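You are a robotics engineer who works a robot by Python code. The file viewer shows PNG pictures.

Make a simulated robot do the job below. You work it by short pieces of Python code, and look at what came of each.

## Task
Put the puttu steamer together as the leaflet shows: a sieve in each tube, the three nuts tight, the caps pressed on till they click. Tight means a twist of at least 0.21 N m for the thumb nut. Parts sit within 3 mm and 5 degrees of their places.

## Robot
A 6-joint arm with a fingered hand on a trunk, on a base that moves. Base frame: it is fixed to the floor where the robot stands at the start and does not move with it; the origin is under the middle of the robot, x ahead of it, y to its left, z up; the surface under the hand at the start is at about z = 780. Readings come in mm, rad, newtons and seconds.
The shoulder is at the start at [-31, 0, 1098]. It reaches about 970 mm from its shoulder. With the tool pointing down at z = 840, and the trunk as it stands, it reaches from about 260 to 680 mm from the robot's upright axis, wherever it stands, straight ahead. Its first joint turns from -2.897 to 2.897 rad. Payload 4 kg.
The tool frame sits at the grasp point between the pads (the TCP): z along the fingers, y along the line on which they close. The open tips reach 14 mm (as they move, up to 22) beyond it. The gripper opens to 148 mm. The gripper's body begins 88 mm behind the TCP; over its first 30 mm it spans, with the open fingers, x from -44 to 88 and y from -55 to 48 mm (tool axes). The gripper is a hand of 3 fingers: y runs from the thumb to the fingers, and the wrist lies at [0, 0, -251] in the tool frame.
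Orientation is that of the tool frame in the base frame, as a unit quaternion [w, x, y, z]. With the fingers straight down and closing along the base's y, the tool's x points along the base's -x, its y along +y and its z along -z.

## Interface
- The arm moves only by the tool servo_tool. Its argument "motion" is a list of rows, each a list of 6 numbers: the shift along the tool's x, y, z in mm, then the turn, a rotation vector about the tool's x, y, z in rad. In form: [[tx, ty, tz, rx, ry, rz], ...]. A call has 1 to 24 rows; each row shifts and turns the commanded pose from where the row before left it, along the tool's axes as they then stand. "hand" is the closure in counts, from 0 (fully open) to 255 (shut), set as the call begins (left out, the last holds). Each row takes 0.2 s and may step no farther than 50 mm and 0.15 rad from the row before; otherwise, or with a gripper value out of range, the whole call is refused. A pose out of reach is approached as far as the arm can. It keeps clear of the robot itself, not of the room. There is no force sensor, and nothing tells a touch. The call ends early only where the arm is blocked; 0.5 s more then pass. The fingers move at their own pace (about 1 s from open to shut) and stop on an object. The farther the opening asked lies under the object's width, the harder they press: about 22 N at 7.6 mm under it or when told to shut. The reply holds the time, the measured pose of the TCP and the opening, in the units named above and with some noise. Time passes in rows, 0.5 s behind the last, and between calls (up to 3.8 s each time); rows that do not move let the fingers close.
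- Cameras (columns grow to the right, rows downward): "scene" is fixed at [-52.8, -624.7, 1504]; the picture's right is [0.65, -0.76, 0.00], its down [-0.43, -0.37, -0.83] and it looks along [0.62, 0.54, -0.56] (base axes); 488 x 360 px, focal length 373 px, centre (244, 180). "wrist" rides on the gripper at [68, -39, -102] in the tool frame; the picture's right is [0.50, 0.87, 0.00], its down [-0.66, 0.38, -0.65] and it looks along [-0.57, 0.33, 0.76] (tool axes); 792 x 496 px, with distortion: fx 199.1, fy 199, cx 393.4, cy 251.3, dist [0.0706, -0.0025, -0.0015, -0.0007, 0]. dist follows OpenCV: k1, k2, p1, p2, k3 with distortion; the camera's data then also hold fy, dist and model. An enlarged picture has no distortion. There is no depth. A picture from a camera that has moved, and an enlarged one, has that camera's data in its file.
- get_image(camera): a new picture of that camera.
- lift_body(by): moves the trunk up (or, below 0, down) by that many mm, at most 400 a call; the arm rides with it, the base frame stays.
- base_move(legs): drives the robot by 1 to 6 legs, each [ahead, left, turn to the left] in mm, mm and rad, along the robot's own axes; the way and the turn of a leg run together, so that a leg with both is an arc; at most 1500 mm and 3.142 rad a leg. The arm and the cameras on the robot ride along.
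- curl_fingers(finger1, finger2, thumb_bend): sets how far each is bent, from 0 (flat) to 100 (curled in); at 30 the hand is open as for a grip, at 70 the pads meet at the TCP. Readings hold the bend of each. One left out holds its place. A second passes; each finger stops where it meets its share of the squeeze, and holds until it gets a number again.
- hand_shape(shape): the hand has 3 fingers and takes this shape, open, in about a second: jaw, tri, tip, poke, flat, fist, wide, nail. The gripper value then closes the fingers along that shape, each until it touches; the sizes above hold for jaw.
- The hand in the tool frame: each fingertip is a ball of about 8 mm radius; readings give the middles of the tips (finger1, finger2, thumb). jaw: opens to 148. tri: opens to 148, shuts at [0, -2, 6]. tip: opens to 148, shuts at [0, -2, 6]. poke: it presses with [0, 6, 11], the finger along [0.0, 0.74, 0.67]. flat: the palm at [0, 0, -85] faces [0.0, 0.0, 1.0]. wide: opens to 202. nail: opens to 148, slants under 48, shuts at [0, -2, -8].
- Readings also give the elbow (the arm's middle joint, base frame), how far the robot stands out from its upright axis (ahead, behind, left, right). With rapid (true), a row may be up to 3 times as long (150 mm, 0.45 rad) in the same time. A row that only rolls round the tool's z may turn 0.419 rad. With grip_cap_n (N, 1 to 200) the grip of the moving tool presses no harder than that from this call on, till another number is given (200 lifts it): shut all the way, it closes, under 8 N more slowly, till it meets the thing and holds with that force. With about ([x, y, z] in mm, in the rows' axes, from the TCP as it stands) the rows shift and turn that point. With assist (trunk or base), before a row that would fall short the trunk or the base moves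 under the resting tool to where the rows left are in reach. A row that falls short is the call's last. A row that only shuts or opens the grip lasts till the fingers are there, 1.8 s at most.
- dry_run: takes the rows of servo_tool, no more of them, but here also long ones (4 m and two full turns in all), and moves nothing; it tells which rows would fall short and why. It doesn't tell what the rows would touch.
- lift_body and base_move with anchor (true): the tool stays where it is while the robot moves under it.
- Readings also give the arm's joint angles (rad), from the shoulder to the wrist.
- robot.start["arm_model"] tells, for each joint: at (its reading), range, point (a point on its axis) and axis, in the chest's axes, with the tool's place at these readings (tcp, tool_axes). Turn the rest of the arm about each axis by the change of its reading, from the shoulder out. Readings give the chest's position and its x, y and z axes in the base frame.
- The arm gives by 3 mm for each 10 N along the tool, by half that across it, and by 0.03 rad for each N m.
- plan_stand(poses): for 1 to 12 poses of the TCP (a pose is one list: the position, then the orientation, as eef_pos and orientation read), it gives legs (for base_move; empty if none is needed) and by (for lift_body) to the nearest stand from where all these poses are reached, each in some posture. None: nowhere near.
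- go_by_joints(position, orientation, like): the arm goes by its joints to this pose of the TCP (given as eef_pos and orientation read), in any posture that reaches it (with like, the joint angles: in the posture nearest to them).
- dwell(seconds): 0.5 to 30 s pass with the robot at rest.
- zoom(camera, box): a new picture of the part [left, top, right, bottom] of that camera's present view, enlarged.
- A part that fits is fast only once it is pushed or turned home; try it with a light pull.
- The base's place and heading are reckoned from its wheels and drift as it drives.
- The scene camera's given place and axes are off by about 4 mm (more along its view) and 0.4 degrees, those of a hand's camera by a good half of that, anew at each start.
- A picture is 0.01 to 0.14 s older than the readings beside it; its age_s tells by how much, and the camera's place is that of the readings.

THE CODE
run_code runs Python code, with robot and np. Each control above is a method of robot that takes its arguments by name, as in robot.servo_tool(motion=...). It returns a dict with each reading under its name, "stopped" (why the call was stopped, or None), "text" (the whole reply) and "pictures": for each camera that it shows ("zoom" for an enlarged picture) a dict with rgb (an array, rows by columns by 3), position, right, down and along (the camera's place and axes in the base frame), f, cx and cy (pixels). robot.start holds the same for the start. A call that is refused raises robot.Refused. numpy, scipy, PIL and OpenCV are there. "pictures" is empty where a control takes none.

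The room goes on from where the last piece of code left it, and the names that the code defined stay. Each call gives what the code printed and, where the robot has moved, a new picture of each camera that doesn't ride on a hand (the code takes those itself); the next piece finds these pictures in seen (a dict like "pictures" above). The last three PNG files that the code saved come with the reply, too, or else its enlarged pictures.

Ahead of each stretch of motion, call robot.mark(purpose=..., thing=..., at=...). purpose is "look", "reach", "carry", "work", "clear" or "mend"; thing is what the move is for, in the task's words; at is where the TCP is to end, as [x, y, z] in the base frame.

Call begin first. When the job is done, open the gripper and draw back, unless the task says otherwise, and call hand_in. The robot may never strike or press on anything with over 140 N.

Request:
begin()

```text
The code runs in /workdir/runs/start0.
time: 0.0
eef_pos: [337.7, 223.2, 1152.3]
orientation: [0.0, 0.0, 1.0, -0.001]
grip_width: 148.1
shape: jaw
bend: [30.0, 30.0, 30.0]
fingertips: [[70.9, 40.3, 5.8], [-70.9, 40.4, 6.1], [0.0, -82.2, 6.2]]
joint angles: [-0.613, 0.009, 0.0, 1.719, -0.093, 1.288, -0.937]
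elbow: [60.4, 22.2, 1463.7]
trunk travel left (down, up): [-250.0, 67.0]
robot x, y, heading: [2.4, -0.6, -0.0]
stands out: [421.0, 293.0, 357.0, 260.0]
chest position: [-60.7, -0.5, 1103.1]
chest axes: [[0.988, 0.0, -0.1541], [0.0, 1.0, 0.0], [0.1541, 0.0, 0.988]]
at 0 s; pictures: scene
```

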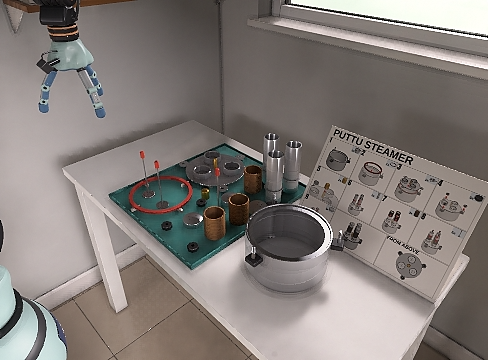

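```python
from PIL import Image
import numpy as np
def save(p,name):
    Image.fromarray(np.asarray(p['rgb']).astype(np.uint8)).save(name)
r=robot.zoom(camera='scene',box=[295,115,488,305]); print(r['text']); z=r['pictures']['zoom']; print({k:v for k,v in z.items() if k!='rgb'}, z['rgb'].shape)
save(z,'leaf.png')
r=robot.zoom(camera='scene',box=[100,120,320,280]); save(r['pictures']['zoom'],'tray.png')
r=robot.get_image(camera='wrist'); print(r['text']); save(r['pictures']['wrist'],'w0.png')
print(robot.start.keys()); print(robot.start['arm_model'])
```

```text
1.89 times; it has an f, cx and cy of its own
{'position': array([ -52.8, -624.7, 1504. ]), 'right': array([ 0.6547, -0.7559,  0.    ]), 'down': array([-0.4252, -0.3683, -0.8268]), 'along': array([ 0.625 ,  0.5412, -0.5625]), 'f': 707.4, 'cx': 25.7, 'cy': 123.2, 'age_s': 0.089} (360, 488, 3)
taken
dict_keys(['stopped', 'text', 'time', 'eef_pos', 'orientation', 'grip_width', 'shape', 'bend', 'fingertips', 'joint angles', 'elbow', 'trunk travel left (down, up)', 'robot x, y, heading', 'stands out', 'chest position', 'chest axes', 'pictures', 'arm_model'])
{'at': [-0.61313, 0.0082, 0.0, 1.7195, -0.09268, 1.28805, -0.93742], 'range': [[-2.86234, 2.86234], [-1.46608, 2.05949], [0.0, 0.0], [0.03491, 2.56563], [-2.86234, 2.86234], [-2.00713, 2.00713], [-3.00197, 3.00197]], 'point': [[30.0, 0.0, -167.5], [30.0, 0.0, 0.0], [30.8, 0.5, 112.3], [63.6, 23.6, 374.1], [157.8, 89.9, 394.4], [347.6, 223.5, 357.6], [358.4, 223.5, 288.5]], 'axis': [[0.0, 0.0, -1.0], [-0.5754, 0.8179, 0.0], [0.0, 0.0, 0.0], [-0.5754, 0.8179, 0.0], [0.8078, 0.5684, -0.1563], [-0.5848, 0.806, -0.0913], [0.1542, -0.0001, -0.988]], 'slides': [False, False, False, False, False, False, False], 'tcp': [386.3, 223.5, 109.9], 'tool_axes': [[-0.988, 0.0001,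 -0.1542], [0.0001, 1.0, -0.0001], [0.1542, -0.0001, -0.988]]}
at 0 s; pictures: leaf.png, tray.png, w0.png
```

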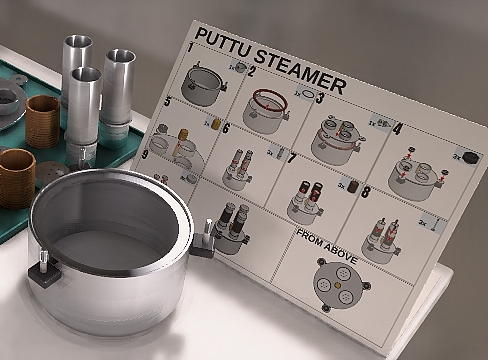

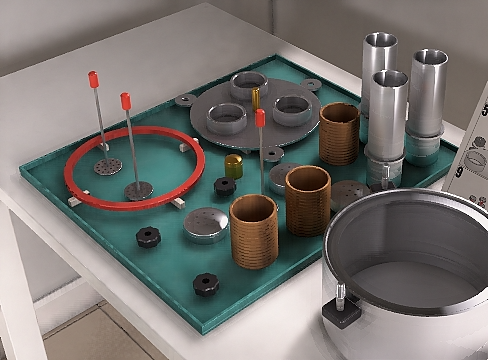

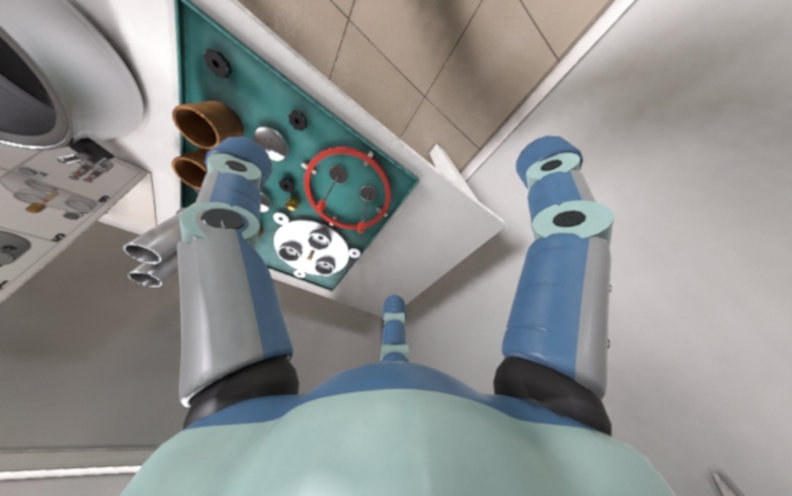

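```python
def zm(cam,box,name,scale=2):
    r=robot.zoom(camera=cam,box=box); z=r['pictures']['zoom']
    im=Image.fromarray(np.asarray(z['rgb']).astype(np.uint8))
    im=im.resize((im.width*scale,im.height*scale),Image.LANCZOS); im.save(name)
    return z
zm('scene',[318,140,399,200],'l1.png')
zm('scene',[385,162,488,238],'l2.png')
zm('scene',[300,172,381,232],'l3.png')
```

```text
at 0 s; pictures: l1.png, l2.png, l3.png
```

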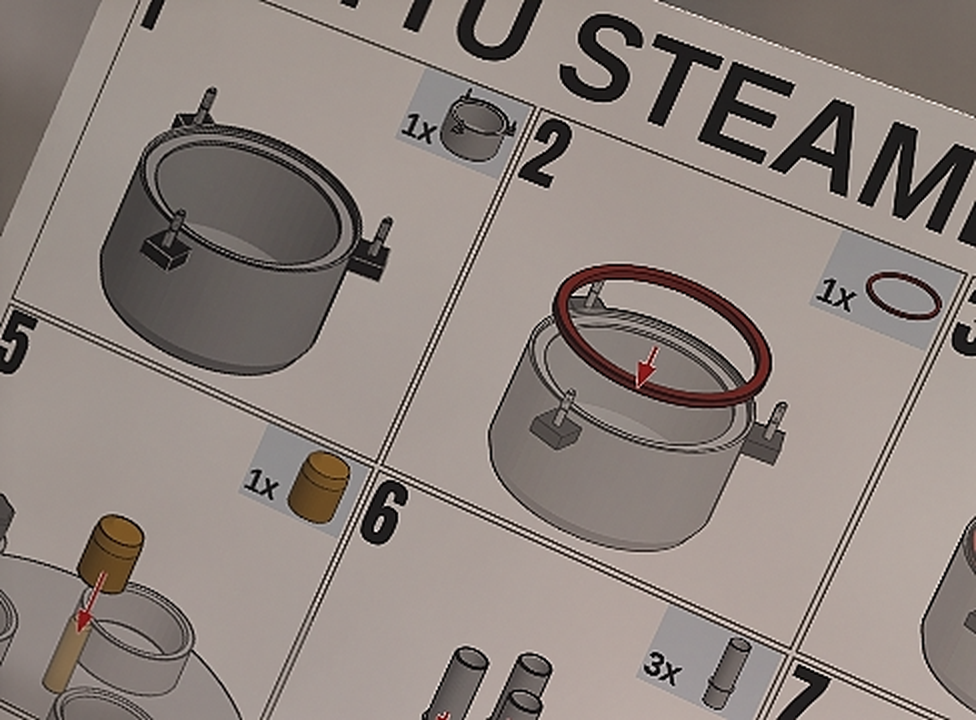

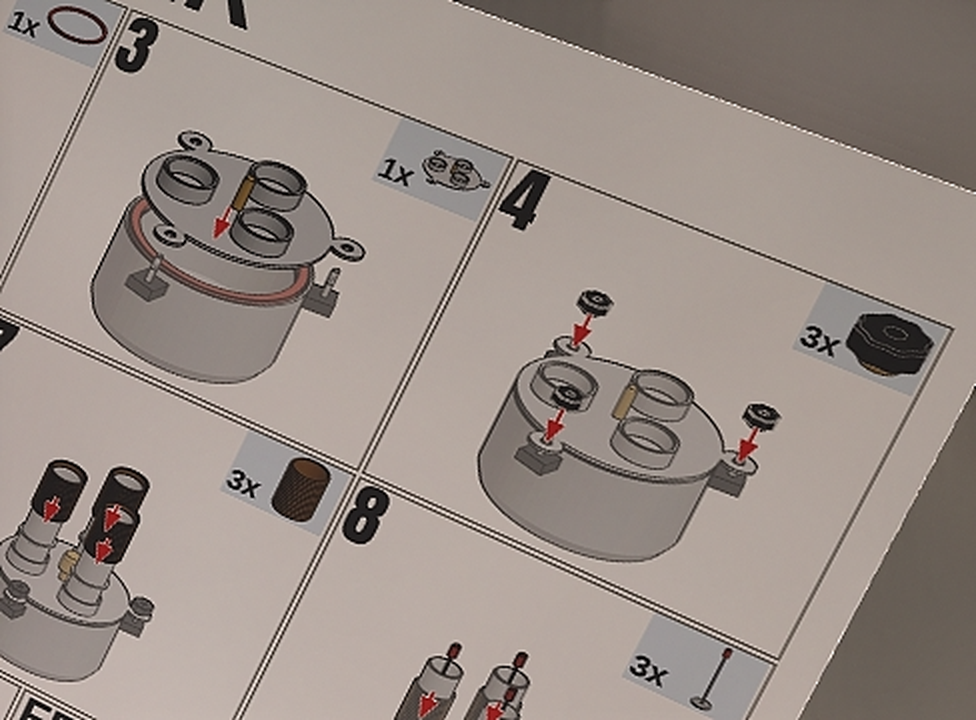

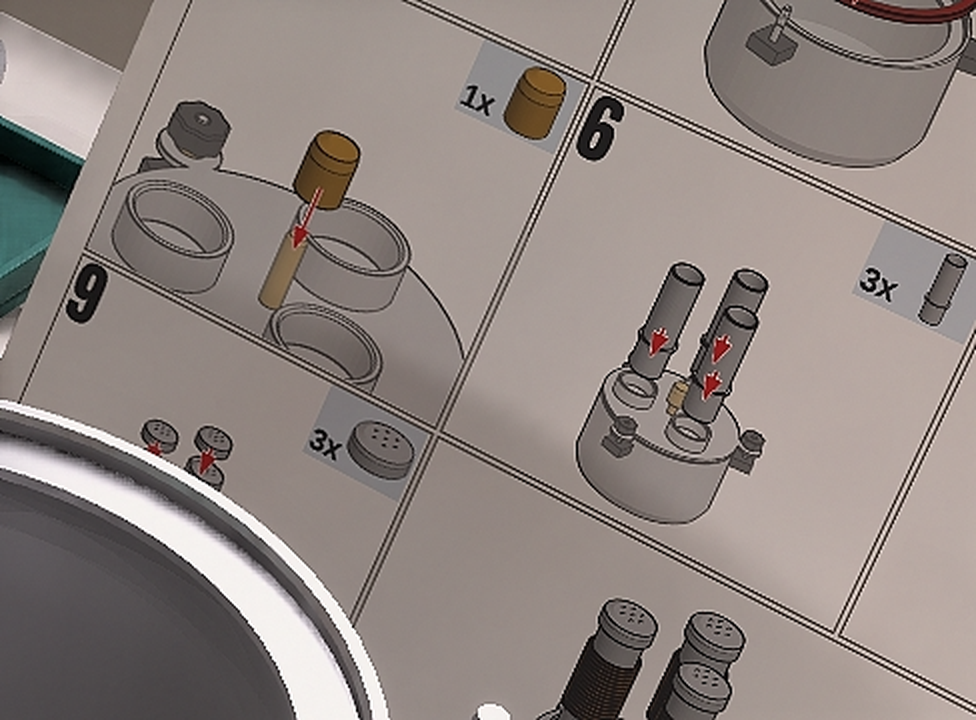

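```python
zm('scene',[372,195,465,260],'l4.png')
zm('scene',[370,230,451,290],'l5.png')
zm('scene',[310,200,391,260],'l6.png')
```

```text
at 0 s; pictures: l4.png, l5.png, l6.png
```

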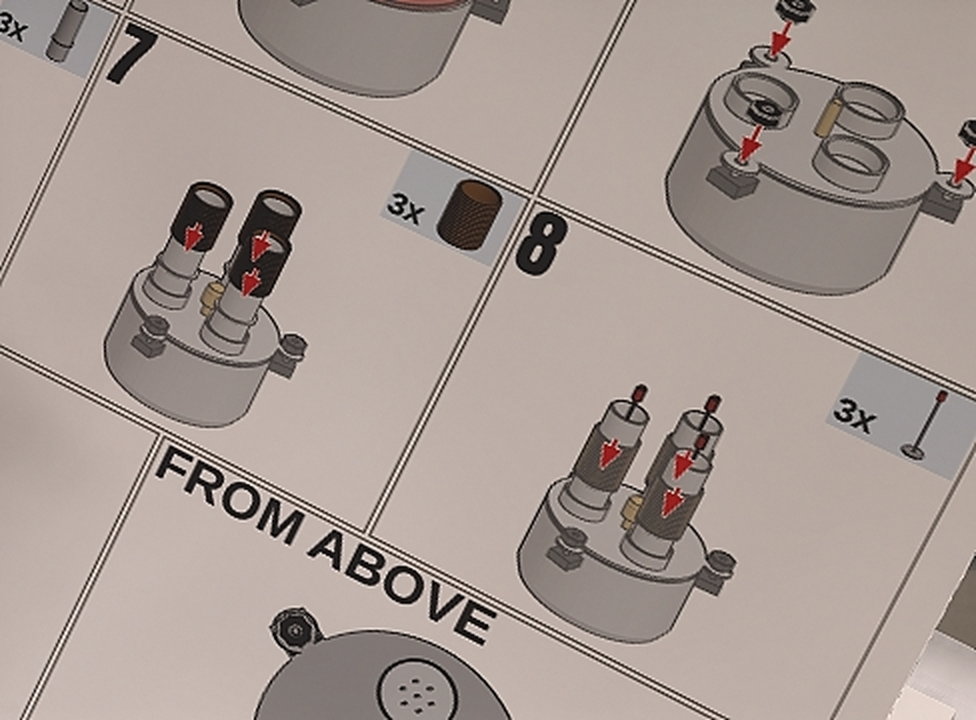

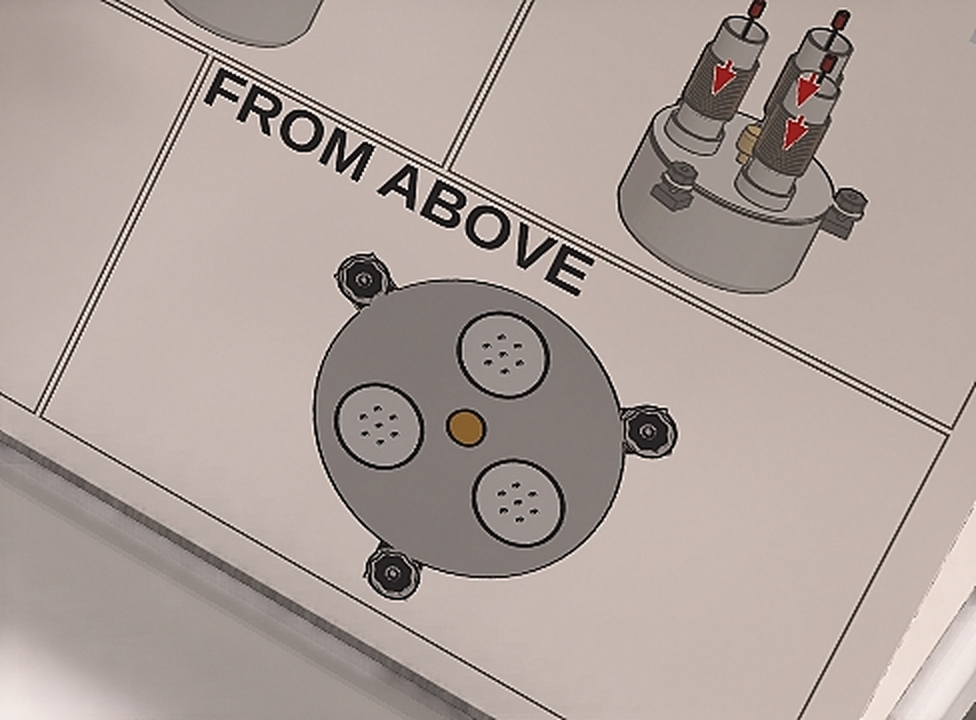

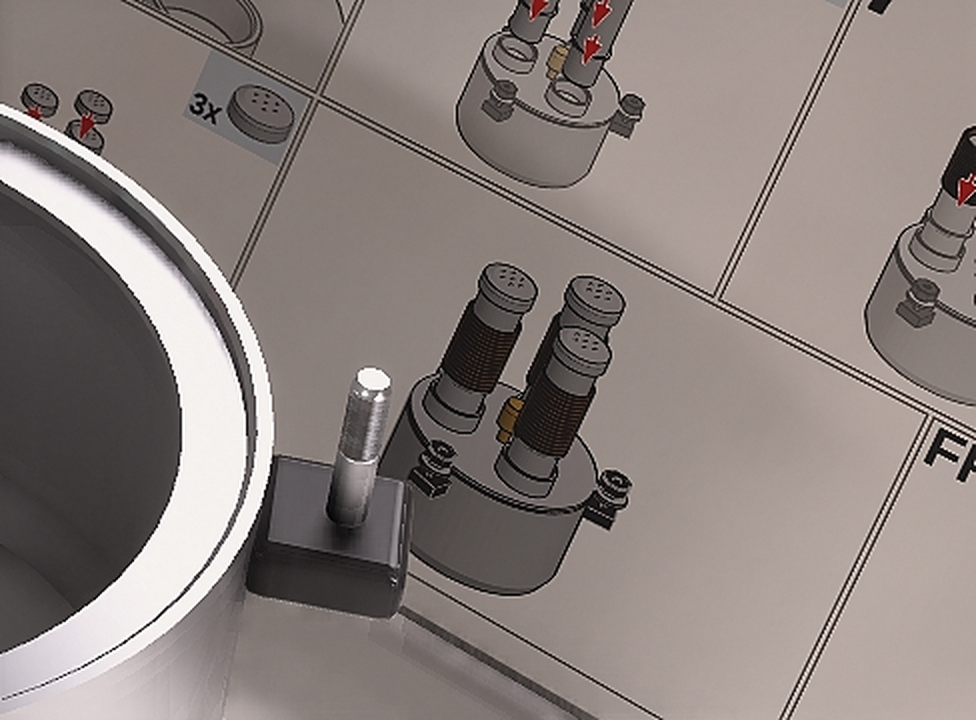

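```python
Z={}
Z['ring']=zm('scene',[122,146,203,222],'a1.png')
Z['lid']=zm('scene',[175,138,256,198],'a2.png')
Z['pot']=zm('scene',[232,190,352,300],'a3.png')
for k in Z: print(k,Z[k]['f'],Z[k]['cx'],Z[k]['cy'])
```

```text
ring 1768.6 630.1 161.1
lid 2240.2 415.0 252.0
pot 1221.9 86.9 -32.7
at 0 s; pictures: a1.png, a2.png, a3.png
```

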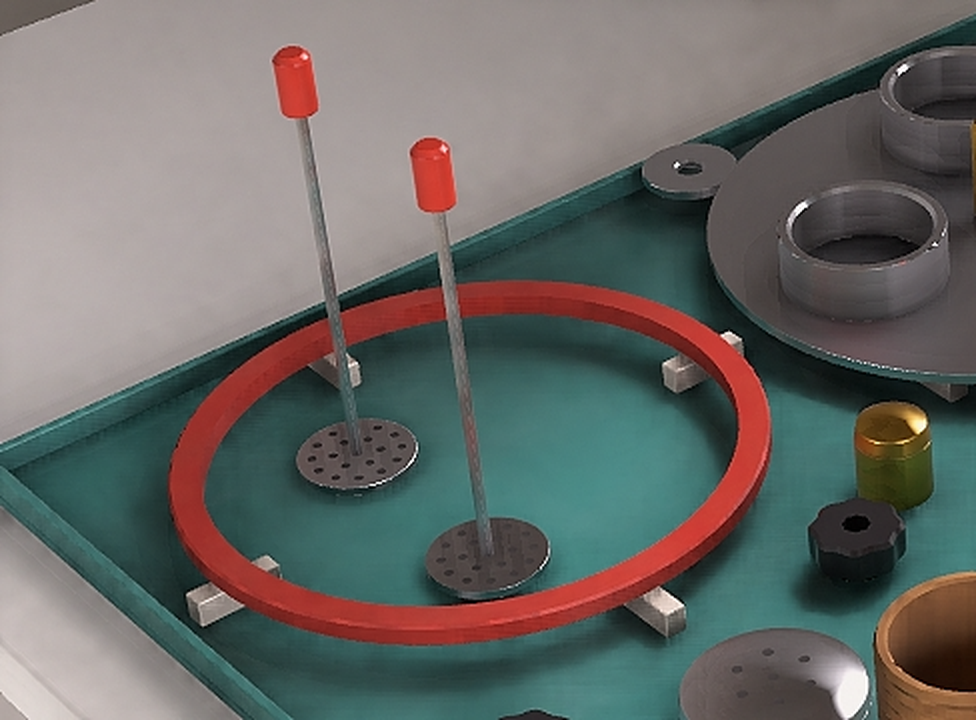

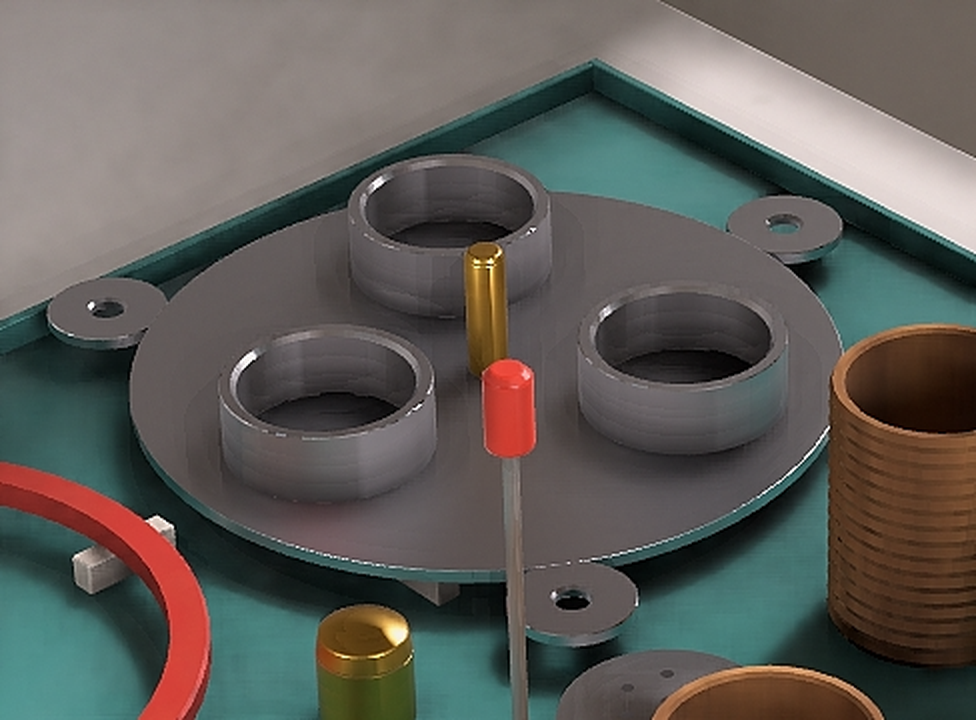

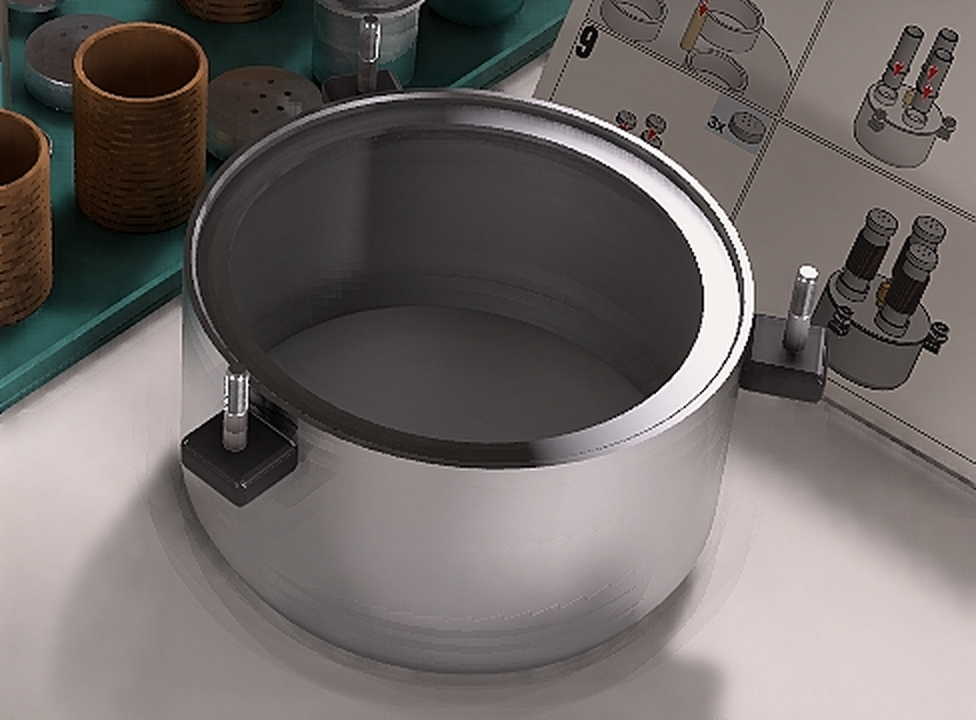

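```python
Z['nuts']=zm('scene',[150,195,231,255],'a1.png')
Z['mid']=zm('scene',[188,165,269,225],'a2.png')
Z['tubes']=zm('scene',[235,128,325,208],'a3.png')
for k in Z: print(k,Z[k]['f'],Z[k]['cx'],Z[k]['cy'])
```

```text
ring 1768.6 630.1 161.1
lid 2240.2 415.0 252.0
pot 1221.9 86.9 -32.7
nuts 2240.2 565.0 -90.0
mid 2240.2 337.0 90.0
tubes 1680.1 82.0 234.0
at 0 s; pictures: a1.png, a2.png, a3.png
```

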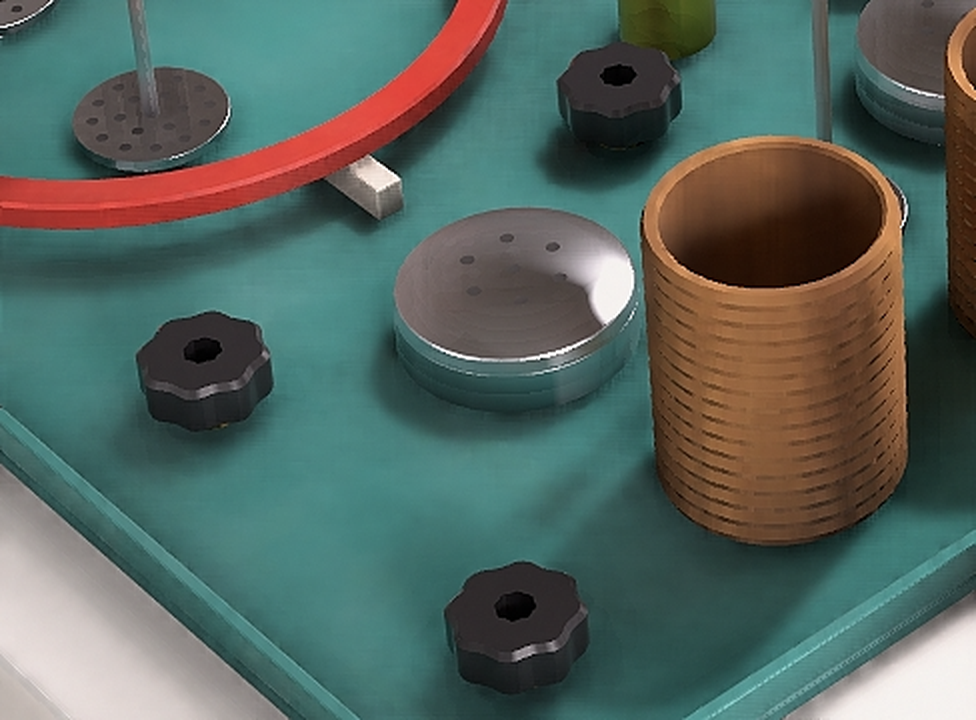

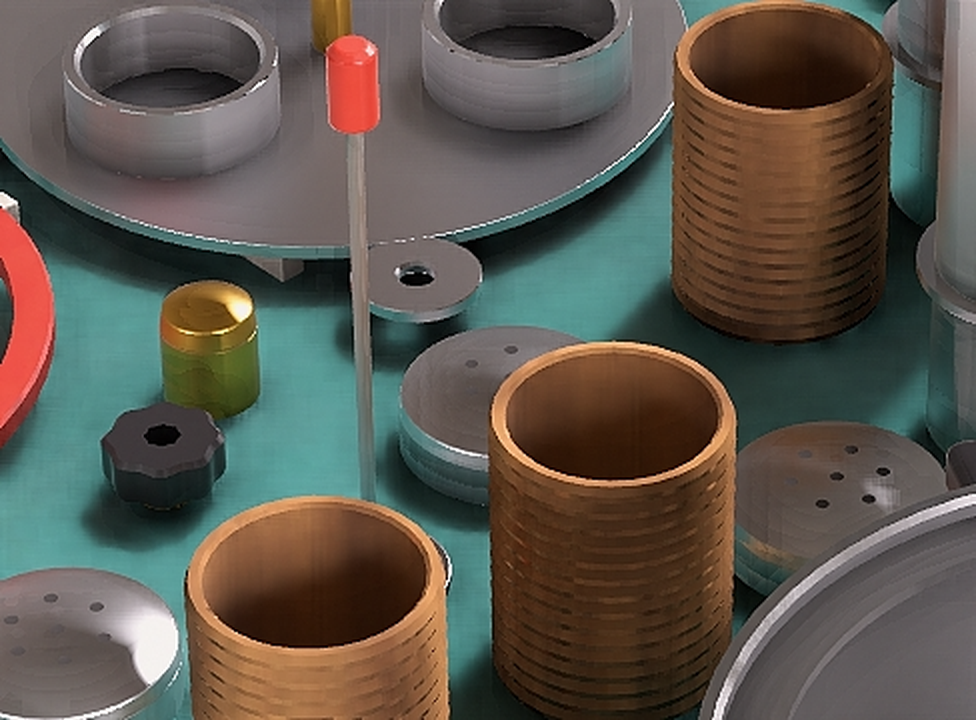

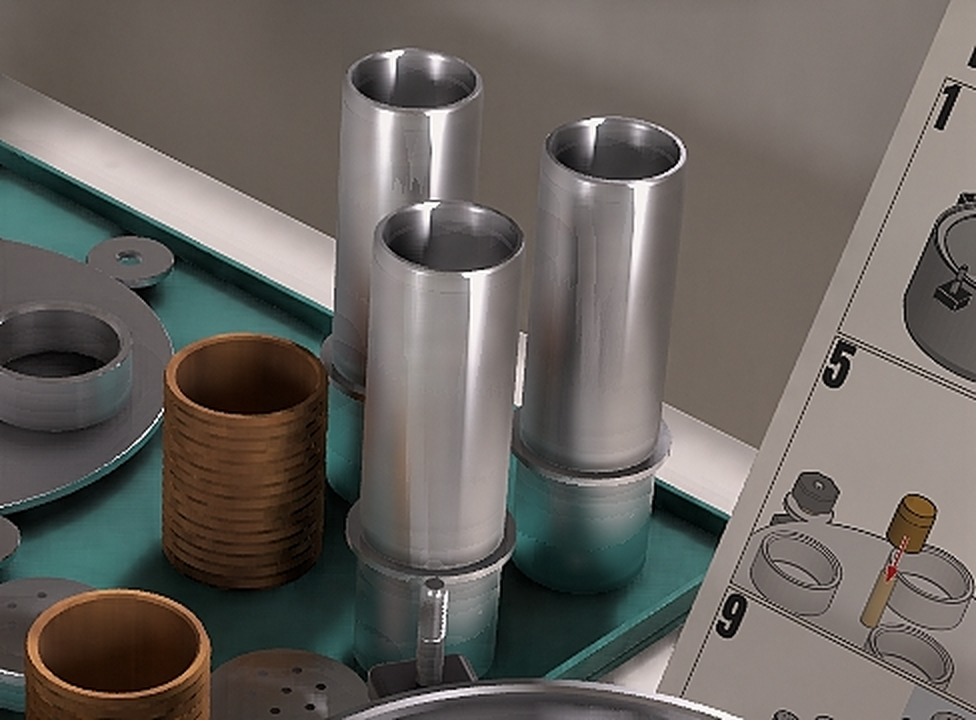

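```python
import cv2
from scipy.spatial.transform import Rotation as Rot
from scipy.optimize import least_squares
r=robot.get_image(camera='wrist'); W0=r['pictures']['wrist']; print({k:v for k,v in W0.items() if k!='rgb'})
Z['w_ring']=zm('wrist',[270,125,420,245],'a1.png')
Z['w_lid']=zm('wrist',[250,190,380,295],'a2.png')
Z['w_nut']=zm('wrist',[160,30,330,170],'a3.png')
for k in ['w_ring','w_lid','w_nut']: print({kk:v for kk,v in Z[k].items() if kk!='rgb'},Z[k]['rgb'].shape)
print({k:v for k,v in robot.start['pictures']['scene'].items() if k!='rgb'})
```

```text
{'position': array([ 269.7,  185. , 1255. ]), 'right': array([-5.000e-01,  8.661e-01, -4.000e-04]), 'down': array([0.655 , 0.3784, 0.654 ]), 'along': array([ 0.5667,  0.3267, -0.7564]), 'f': 199.1, 'cx': 393.4, 'cy': 251.3, 'fy': 199.0, 'dist': array([ 0.0706, -0.0025, -0.0015, -0.0007,  0.    ]), 'model': 'radial', 'age_s': 0.043}
{'position': array([ 269.7,  185. , 1255. ]), 'right': array([-5.000e-01,  8.661e-01, -4.000e-04]), 'down': array([0.655 , 0.3784, 0.654 ]), 'along': array([ 0.5667,  0.3267, -0.7564]), 'f': 850.5, 'cx': 595.8, 'cy': 524.0, 'age_s': 0.043} (498, 792, 3)
{'position': array([ 269.7,  185. , 1255. ]), 'right': array([-5.000e-01,  8.661e-01, -4.000e-04]), 'down': array([0.655 , 0.3784, 0.654 ]), 'along': array([ 0.5667,  0.3267, -0.7564]), 'f': 949.8, 'cx': 758.1, 'cy': 290.2, 'age_s': 0.043} (498, 792, 3)
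{'position': array([ 269.7,  185. , 1255. ]), 'right': array([-5.000e-01,  8.661e-01, -4.000e-04]), 'down': array([0.655 , 0.3784, 0.654 ]), 'along': array([ 0.5667,  0.3267, -0.7564]), 'f': 761.3, 'cx': 917.0, 'cy': 782.2, 'age_s': 0.043} (498, 792, 3)
{'position': array([ -52.8, -624.7, 1504. ]), 'right': array([ 0.6547, -0.7559,  0.    ]), 'down': array([-0.4252, -0.3683, -0.8268]), 'along': array([ 0.625 ,  0.5412, -0.5625]), 'f': 373.4, 'cx': 244.0, 'cy': 180.0, 'age_s': 0.089}
at 0 s; pictures: a1.png, a2.png, a3.png
```

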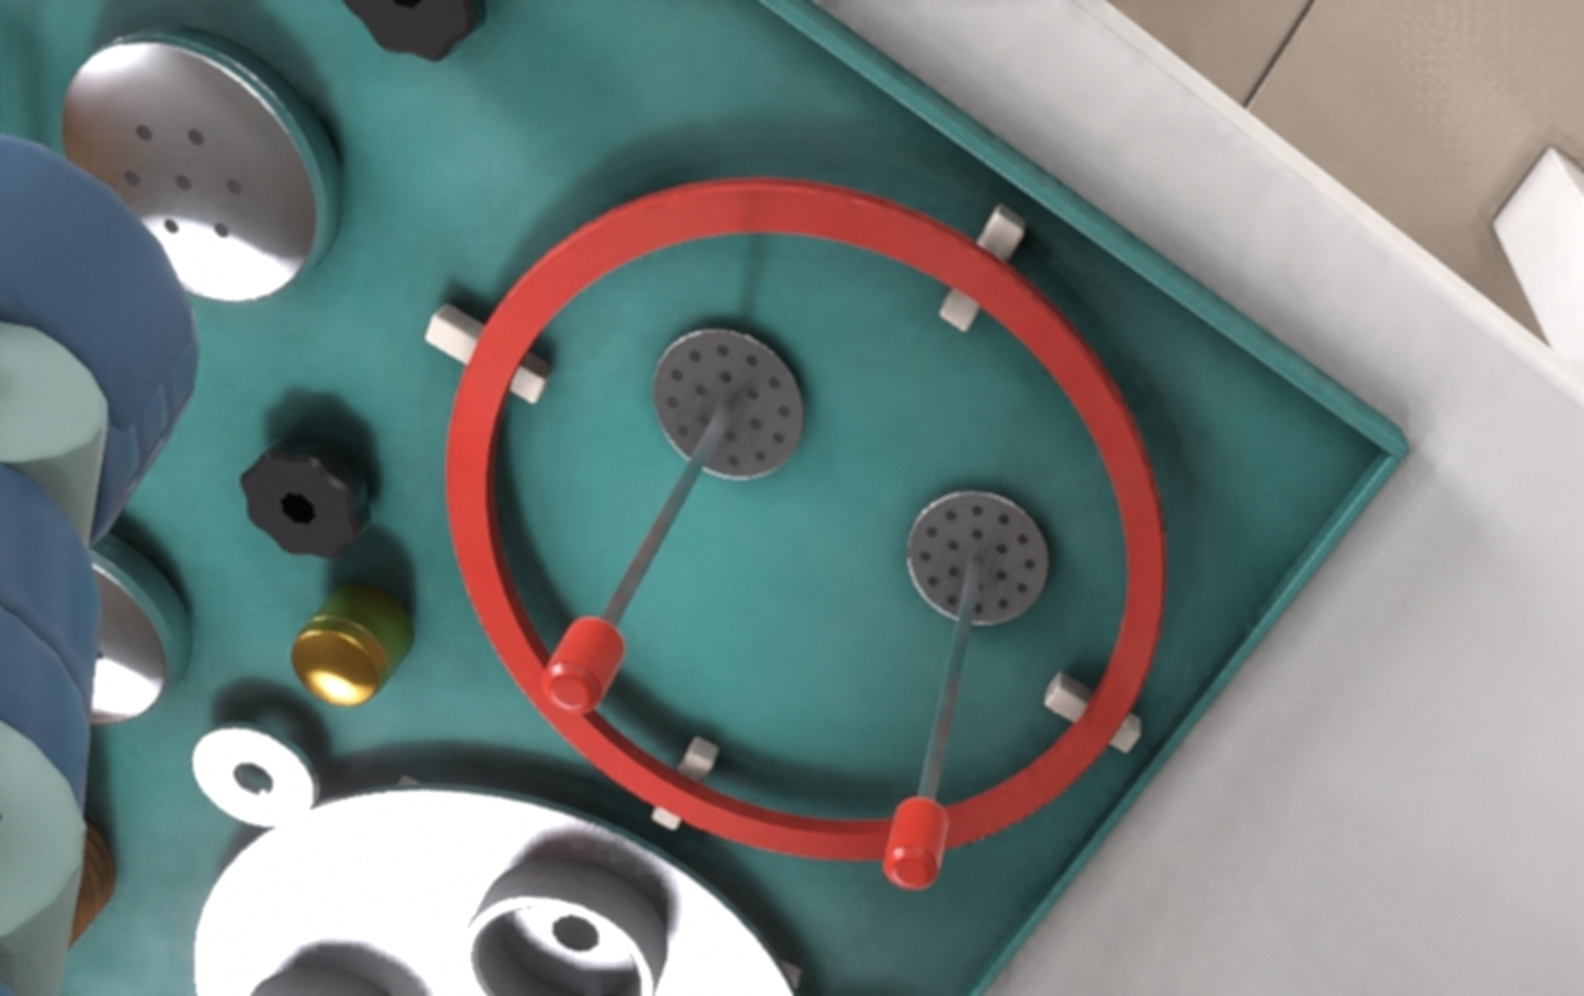

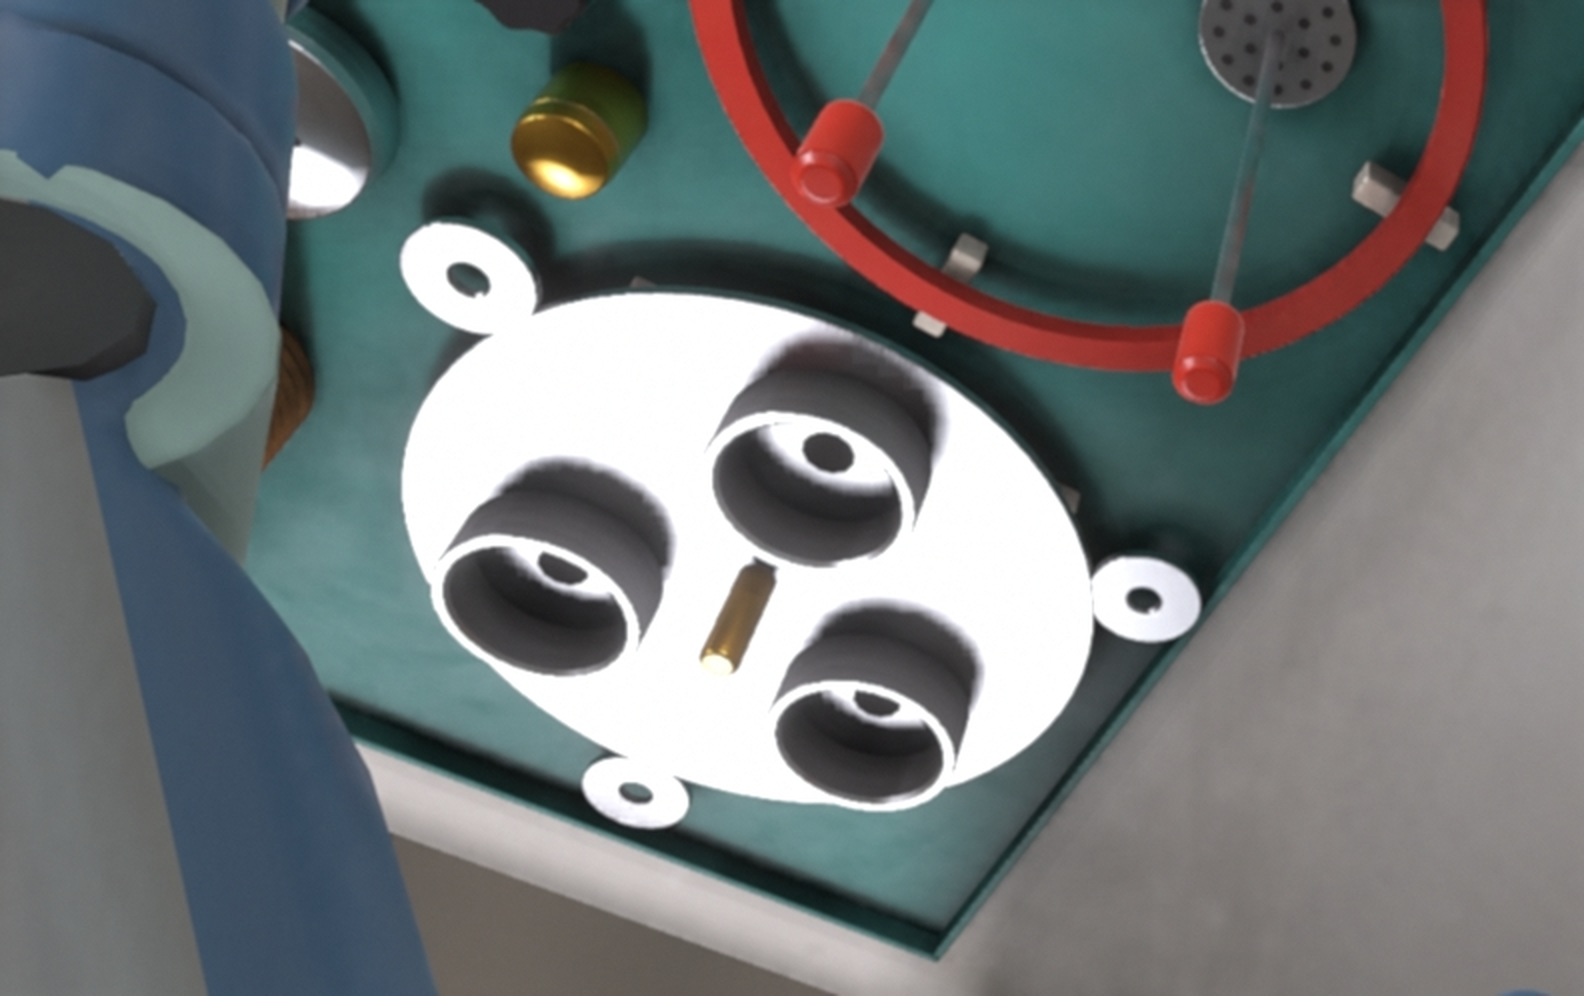

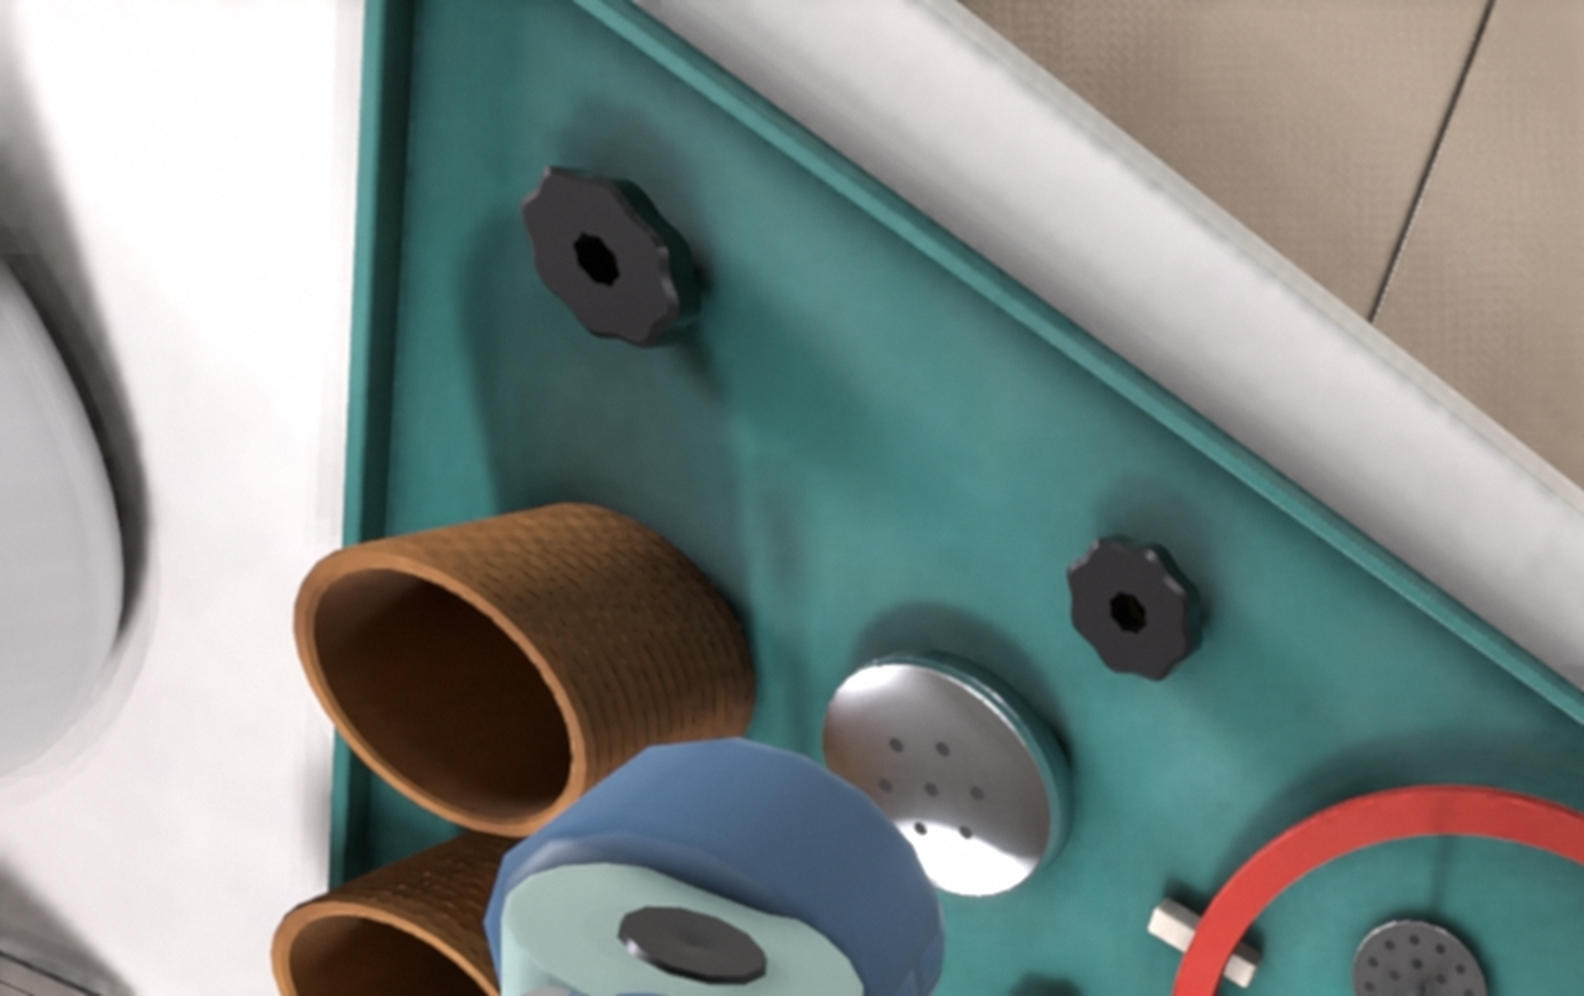

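```python
np.set_printoptions(precision=1,suppress=True,linewidth=150)
def camR(c):
    R=np.array([c['right'],c['down'],c['along']],float).T
    U,S,Vt=np.linalg.svd(R); return U@Vt
def ray(c,u,v,s=2):
    u=u/s; v=v/s
    if 'dist' in c:
        K=np.array([[c['f'],0,c['cx']],[0,c['fy'],c['cy']],[0,0,1]])
        xy=cv2.undistortPointsIter(np.array([[[u,v]]],float),K,np.array(c['dist'],float),None,None,(3,100,1e-9))[0,0]
        d=np.array([xy[0],xy[1],1])
    else: d=np.array([(u-c['cx'])/c['f'],(v-c['cy'])/c['f'],1])
    d=camR(c)@d
    return np.array(c['position'],float),d/np.linalg.norm(d)
def onz(c,u,v,z,s=2):
    o,d=ray(c,u,v,s); return o+d*(z-o[2])/d[2]
def tri(rays):
    A=np.zeros((3,3));b=np.zeros(3)
    for o,d in rays:
        M=np.eye(3)-np.outer(d,d);A+=M;b+=M@o
    p=np.linalg.solve(A,b)
    return p,[float(np.round(np.linalg.norm(np.cross(p-o,d)),2)) for o,d in rays]
def proj(c,P,s=2):
    P=np.atleast_2d(P); q=(P-np.array(c['position']))@camR(c)
    x=q[:,0]/q[:,2];y=q[:,1]/q[:,2]
    if 'dist' in c:
        k1,k2,p1,p2,k3=c['dist'];r2=x*x+y*y;g=1+k1*r2+k2*r2**2+k3*r2**3
        x,y=x*g+2*p1*x*y+p2*(r2+2*x*x),y*g+p1*(r2+2*y*y)+2*p2*x*y
    return np.c_[x*c['f']+c['cx'],y*c.get('fy',c['f'])+c['cy']]*s
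pairs={'svA_base':[('ring',358,454),('w_ring',977,557)],'svA_top':[('ring',292,53),('w_ring',911,866)],
'svB_base':[('ring',487,554),('w_ring',728,403)],'svB_top':[('ring',431,146),('w_ring',571,689)],
'ear1':[('lid',106,309),('w_lid',1143,599)],'ear2':[('lid',784,223),('w_lid',635,792)],'ear3':[('lid',571,598),('w_lid',467,279)],
'pipe':[('lid',484,250),('w_lid',718,662)],'corner':[('lid',595,62),('w_lid',937,957)],
'nut1':[('nuts',203,350),('w_nut',1128,611)],'nut2':[('nuts',515,606),('w_nut',597,259)],'nut3':[('nuts',618,75),('w_ring',297,508)],
'cap1':[('nuts',515,269),('w_nut',931,789)]}
for k,v in pairs.items():
    print(k,*tri([ray(Z[a],u,w) for a,u,w in v]))
```

```text
svA_base [480.8 238.5 793.8] [3.65, 3.65]
svA_top [480.8 238.1 949.7] [2.32, 2.32]
svB_base [474.3 161.7 794.1] [3.74, 3.74]
svB_top [475.6 161.8 948.7] [2.71, 2.71]
ear1 [667.4 281.1 804.5] [4.14, 4.14]
ear2 [838.2 163.4 803.9] [4.21, 4.21]
ear3 [651.7  75.  803.6] [4.38, 4.38]
pipe [719.4 173.3 843.3] [3.53, 3.53]
corner [881.2 284.5 798.8] [3.89, 3.89]
nut1 [415.2  66.4 806.8] [3.71, 3.71]
nut2 [405.7 -52.1 806.5] [3.97, 3.97]
nut3 [553.7  70.5 807.2] [4.06, 4.06]
cap1 [482.2  31.  809.2] [3.89, 3.89]
at 0 s; pictures: none, as the robot has not moved
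```

```python
def fitcirc_z(c,pts,z,s=2):
    P=np.array([onz(c,u,v,z,s)[:2] for u,v in pts])
    A=np.c_[2*P,np.ones(len(P))];b=(P**2).sum(1);x=np.linalg.lstsq(A,b,rcond=None)[0]
    R=np.sqrt(x[2]+x[0]**2+x[1]**2);return np.r_[x[:2],z,R],np.linalg.norm(P-x[:2],axis=1)-R
def ell(l,r,t,b): return [l,r,t,b]
print('ring outer top',fitcirc_z(Z['ring'],[(170,480),(770,420),(520,281),(420,629),(235,365),(700,332),(680,556),(240,590)],805))
print('ring inner top',fitcirc_z(Z['ring'],[(203,485),(738,425),(520,296),(430,607)],805))
print('ring outer w',fitcirc_z(Z['w_ring'],[(446,480),(1160,570),(850,860),(560,730),(1060,780),(500,645)],805))
for z in (890,900,910,920):
    print('pot',fitcirc_z(Z['pot'],[(186,262),(754,300),(450,88),(500,468),(260,135),(660,155),(700,395),(300,415)],z))
print('pot bottom',fitcirc_z(Z['pot'],[(470,675),(300,628),(200,530),(640,628),(700,560)],780))
for z in (960,970,980):
  for n,p in dict(t1=[(346,80),(482,80),(414,47),(414,112)],t2=[(545,148),(686,151),(615,116),(615,183)],t3=[(374,236),(524,238),(448,199),(448,273)]).items():
    print(n,fitcirc_z(Z['tubes'],p,z)[0])
print('t2 bottom',fitcirc_z(Z['tubes'],[(513,555),(578,594),(645,560),(540,585),(620,585)],789))
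print('sl1 top',fitcirc_z(Z['nuts'],[(642,213),(903,213),(772,136),(772,303)],865))
print('sl1 bot',fitcirc_z(Z['nuts'],[(656,470),(907,465),(780,545),(700,525),(860,525)],789))
print('sl2 top',fitcirc_z(Z['mid'],[(490,412),(737,414),(612,341),(612,491)],865))
print('sl3 top',fitcirc_z(Z['mid'],[(674,55),(891,57),(782,0),(782,117)],865))
print('lid',fitcirc_z(Z['lid'],[(131,395),(845,360),(560,192),(480,570),(230,510),(740,505)],804))
for n,p in dict(s1=[(219,385),(436,378),(328,322),(328,441)],s2=[(349,205),(551,202),(450,153),(450,257)],s3=[(579,338),(789,338),(683,283),(683,393)]).items():
    print(n,fitcirc_z(Z['lid'],p,826)[0])
for z in (920,930): print('studs',[onz(Z['pot'],u,v,z) for u,v in [(236,372),(808,272),(371,20)]])
print('table',[onz(robot.start['pictures']['scene'],u,v,780,1) for u,v in [(63,168),(193,120),(469,258),(255,350)]])
print('leaflet',[onz(robot.start['pictures']['scene'],u,v,780,1) for u,v in [(432,302),(345,252)]])
```

```text
ring outer top (array([496.1, 200.5, 805. ,  98.2]), array([-1.1,  1.7,  0.2, -0.5,  2.3, -3.1,  1.2, -0.8]))
ring inner top (array([497.6, 200.2, 805. ,  87.9]), array([ 0.,  0., -0., -0.]))
ring outer w (array([505.8, 197.2, 805. ,  97.8]), array([ 0.6,  0.5,  1.4,  0.1, -1.5, -1.2]))
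pot (array([ 537.6, -257.4,  890. ,  104.2]), array([ 0.1,  1.7,  0. ,  0.7,  0.6, -1.2, -1.1, -0.9]))
pot (array([ 528. , -263.4,  900. ,  102.5]), array([ 0.1,  1.7,  0. ,  0.7,  0.6, -1.2, -1.1, -0.9]))
pot (array([ 518.4, -269.4,  910. ,  100.8]), array([ 0.1,  1.6,  0. ,  0.7,  0.5, -1.2, -1.1, -0.8]))
pot (array([ 508.8, -275.4,  920. ,   99.1]), array([ 0.1,  1.6,  0. ,  0.7,  0.5, -1.2, -1. , -0.8]))
pot bottom (array([ 540.8, -255.5,  780. ,  105.7]), array([ 0.3, -0.5,  0.3,  0.2, -0.2]))
t1 [789.7  -9.7 960.   23.9]
t2 [793.9 -91.2 960.   23.4]
t3 [711.5 -83.5 960.   23.8]
t1 [774.2 -21.  970.   23.4]
t2 [ 778.3 -101.   970.    23. ]
t3 [697.5 -93.5 970.   23.3]
t1 [758.7 -32.3 980.   23. ]
t2 [ 762.7 -110.8  980.    22.5]
t3 [ 683.4 -103.4  980.    22.9]
t2 bottom (array([797.9, -87.5, 789. ,  23.9]), array([-0.3,  0.4,  0.5,  0.4, -0.9]))
sl1 top (array([484.8, -52.9, 865. ,  29.4]), array([-0.1, -0.1,  0.1,  0.1]))
sl1 bot (array([487.4, -49.3, 789. ,  29.5]), array([ 0.3, -0.3,  0.1, -0.5,  0.4]))
sl2 top (array([573.7, -63.3, 865. ,  29.1]), array([-0., -0.,  0.,  0.]))
sl3 top (array([719.5,   6.2, 865. ,  28.6]), array([ 0.,  0., -0., -0.]))
lid (array([714.2, 169.7, 804. , 102.4]), array([ 1.7,  0.4, -0.7,  0.5, -2. ,  0. ]))
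s1 [654.9 174.5 826.   30.7]
s2 [746.5 217.5 826.   30.4]
s3 [737.2 114.4 826.   29.7]
studs [array([ 412.1, -249.8,  920. ]), array([ 582.6, -370.8,  920. ]), array([ 601.9, -163.2,  920. ])]
studs [array([ 404.1, -256.2,  930. ]), array([ 571.7, -375.1,  930. ]), array([ 590.6, -171.1,  930. ])]
table [array([381.2, 617.4, 780. ]), array([964.8, 561. , 780. ]), array([ 863.7, -616. ,  780. ]), array([ 294.7, -353.8,  780. ])]
leaflet [array([ 656.5, -589.6,  780. ]), array([ 669.3, -358.2,  780. ])]
at 0 s; pictures: none, as the robot has not moved
```

```python
R0=np.diag([-1.,1,-1])
def Rz(a): return Rot.from_rotvec([0,0,a]).as_matrix()
def Rdown(psi_deg): return Rz(np.radians(psi_deg))@R0
def quat(R):
    q=Rot.from_matrix(R).as_quat(); return [float(q[3]),float(q[0]),float(q[1]),float(q[2])]
def q2R(q): return Rot.from_quat([q[1],q[2],q[3],q[0]]).as_matrix()
def pose(p,psi=0): return [float(x) for x in p]+quat(Rdown(psi))
P=[pose([410,200,800]),pose([717,171,830]),pose([717,171,1000]),pose([797,-88,930]),pose([797,-88,1150]),pose([792,-8,1150]),pose([405,-52,795]),pose([415,66,795]),pose([540,-256,1260]),pose([590,-290,1260]),pose([420,-245,900]),pose([722,8,840])]
r=robot.plan_stand(poses=P); print(r['text'])
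for p in P: print(p[:3],robot.plan_stand(poses=[p])['text'])
```

```text
legs: None
by: None
[410.0, 200.0, 800.0] legs: []
by: 0.0
[717.0, 171.0, 830.0] legs: [[225.0, 0.0, 0.0]]
by: 0.0
[717.0, 171.0, 1000.0] legs: [[225.0, 0.0, 0.0]]
by: 0.0
[797.0, -88.0, 930.0] legs: [[225.0, -75.0, 0.0]]
by: 0.0
[797.0, -88.0, 1150.0] legs: [[225.0, -75.0, 0.0]]
by: 0.0
[792.0, -8.0, 1150.0] legs: [[225.0, 0.0, 0.0]]
by: 0.0
[405.0, -52.0, 795.0] legs: []
by: 0.0
[415.0, 66.0, 795.0] legs: []
by: 0.0
[540.0, -256.0, 1260.0] legs: [[225.0, -75.0, 0.0]]
by: 0.0
[590.0, -290.0, 1260.0] legs: [[225.0, -225.0, 0.0]]
by: 0.0
[420.0, -245.0, 900.0] legs: []
by: 0.0
[722.0, 8.0, 840.0] legs: [[225.0, 0.0, 0.0]]
by: 0.0
at 0 s; pictures: scene
```

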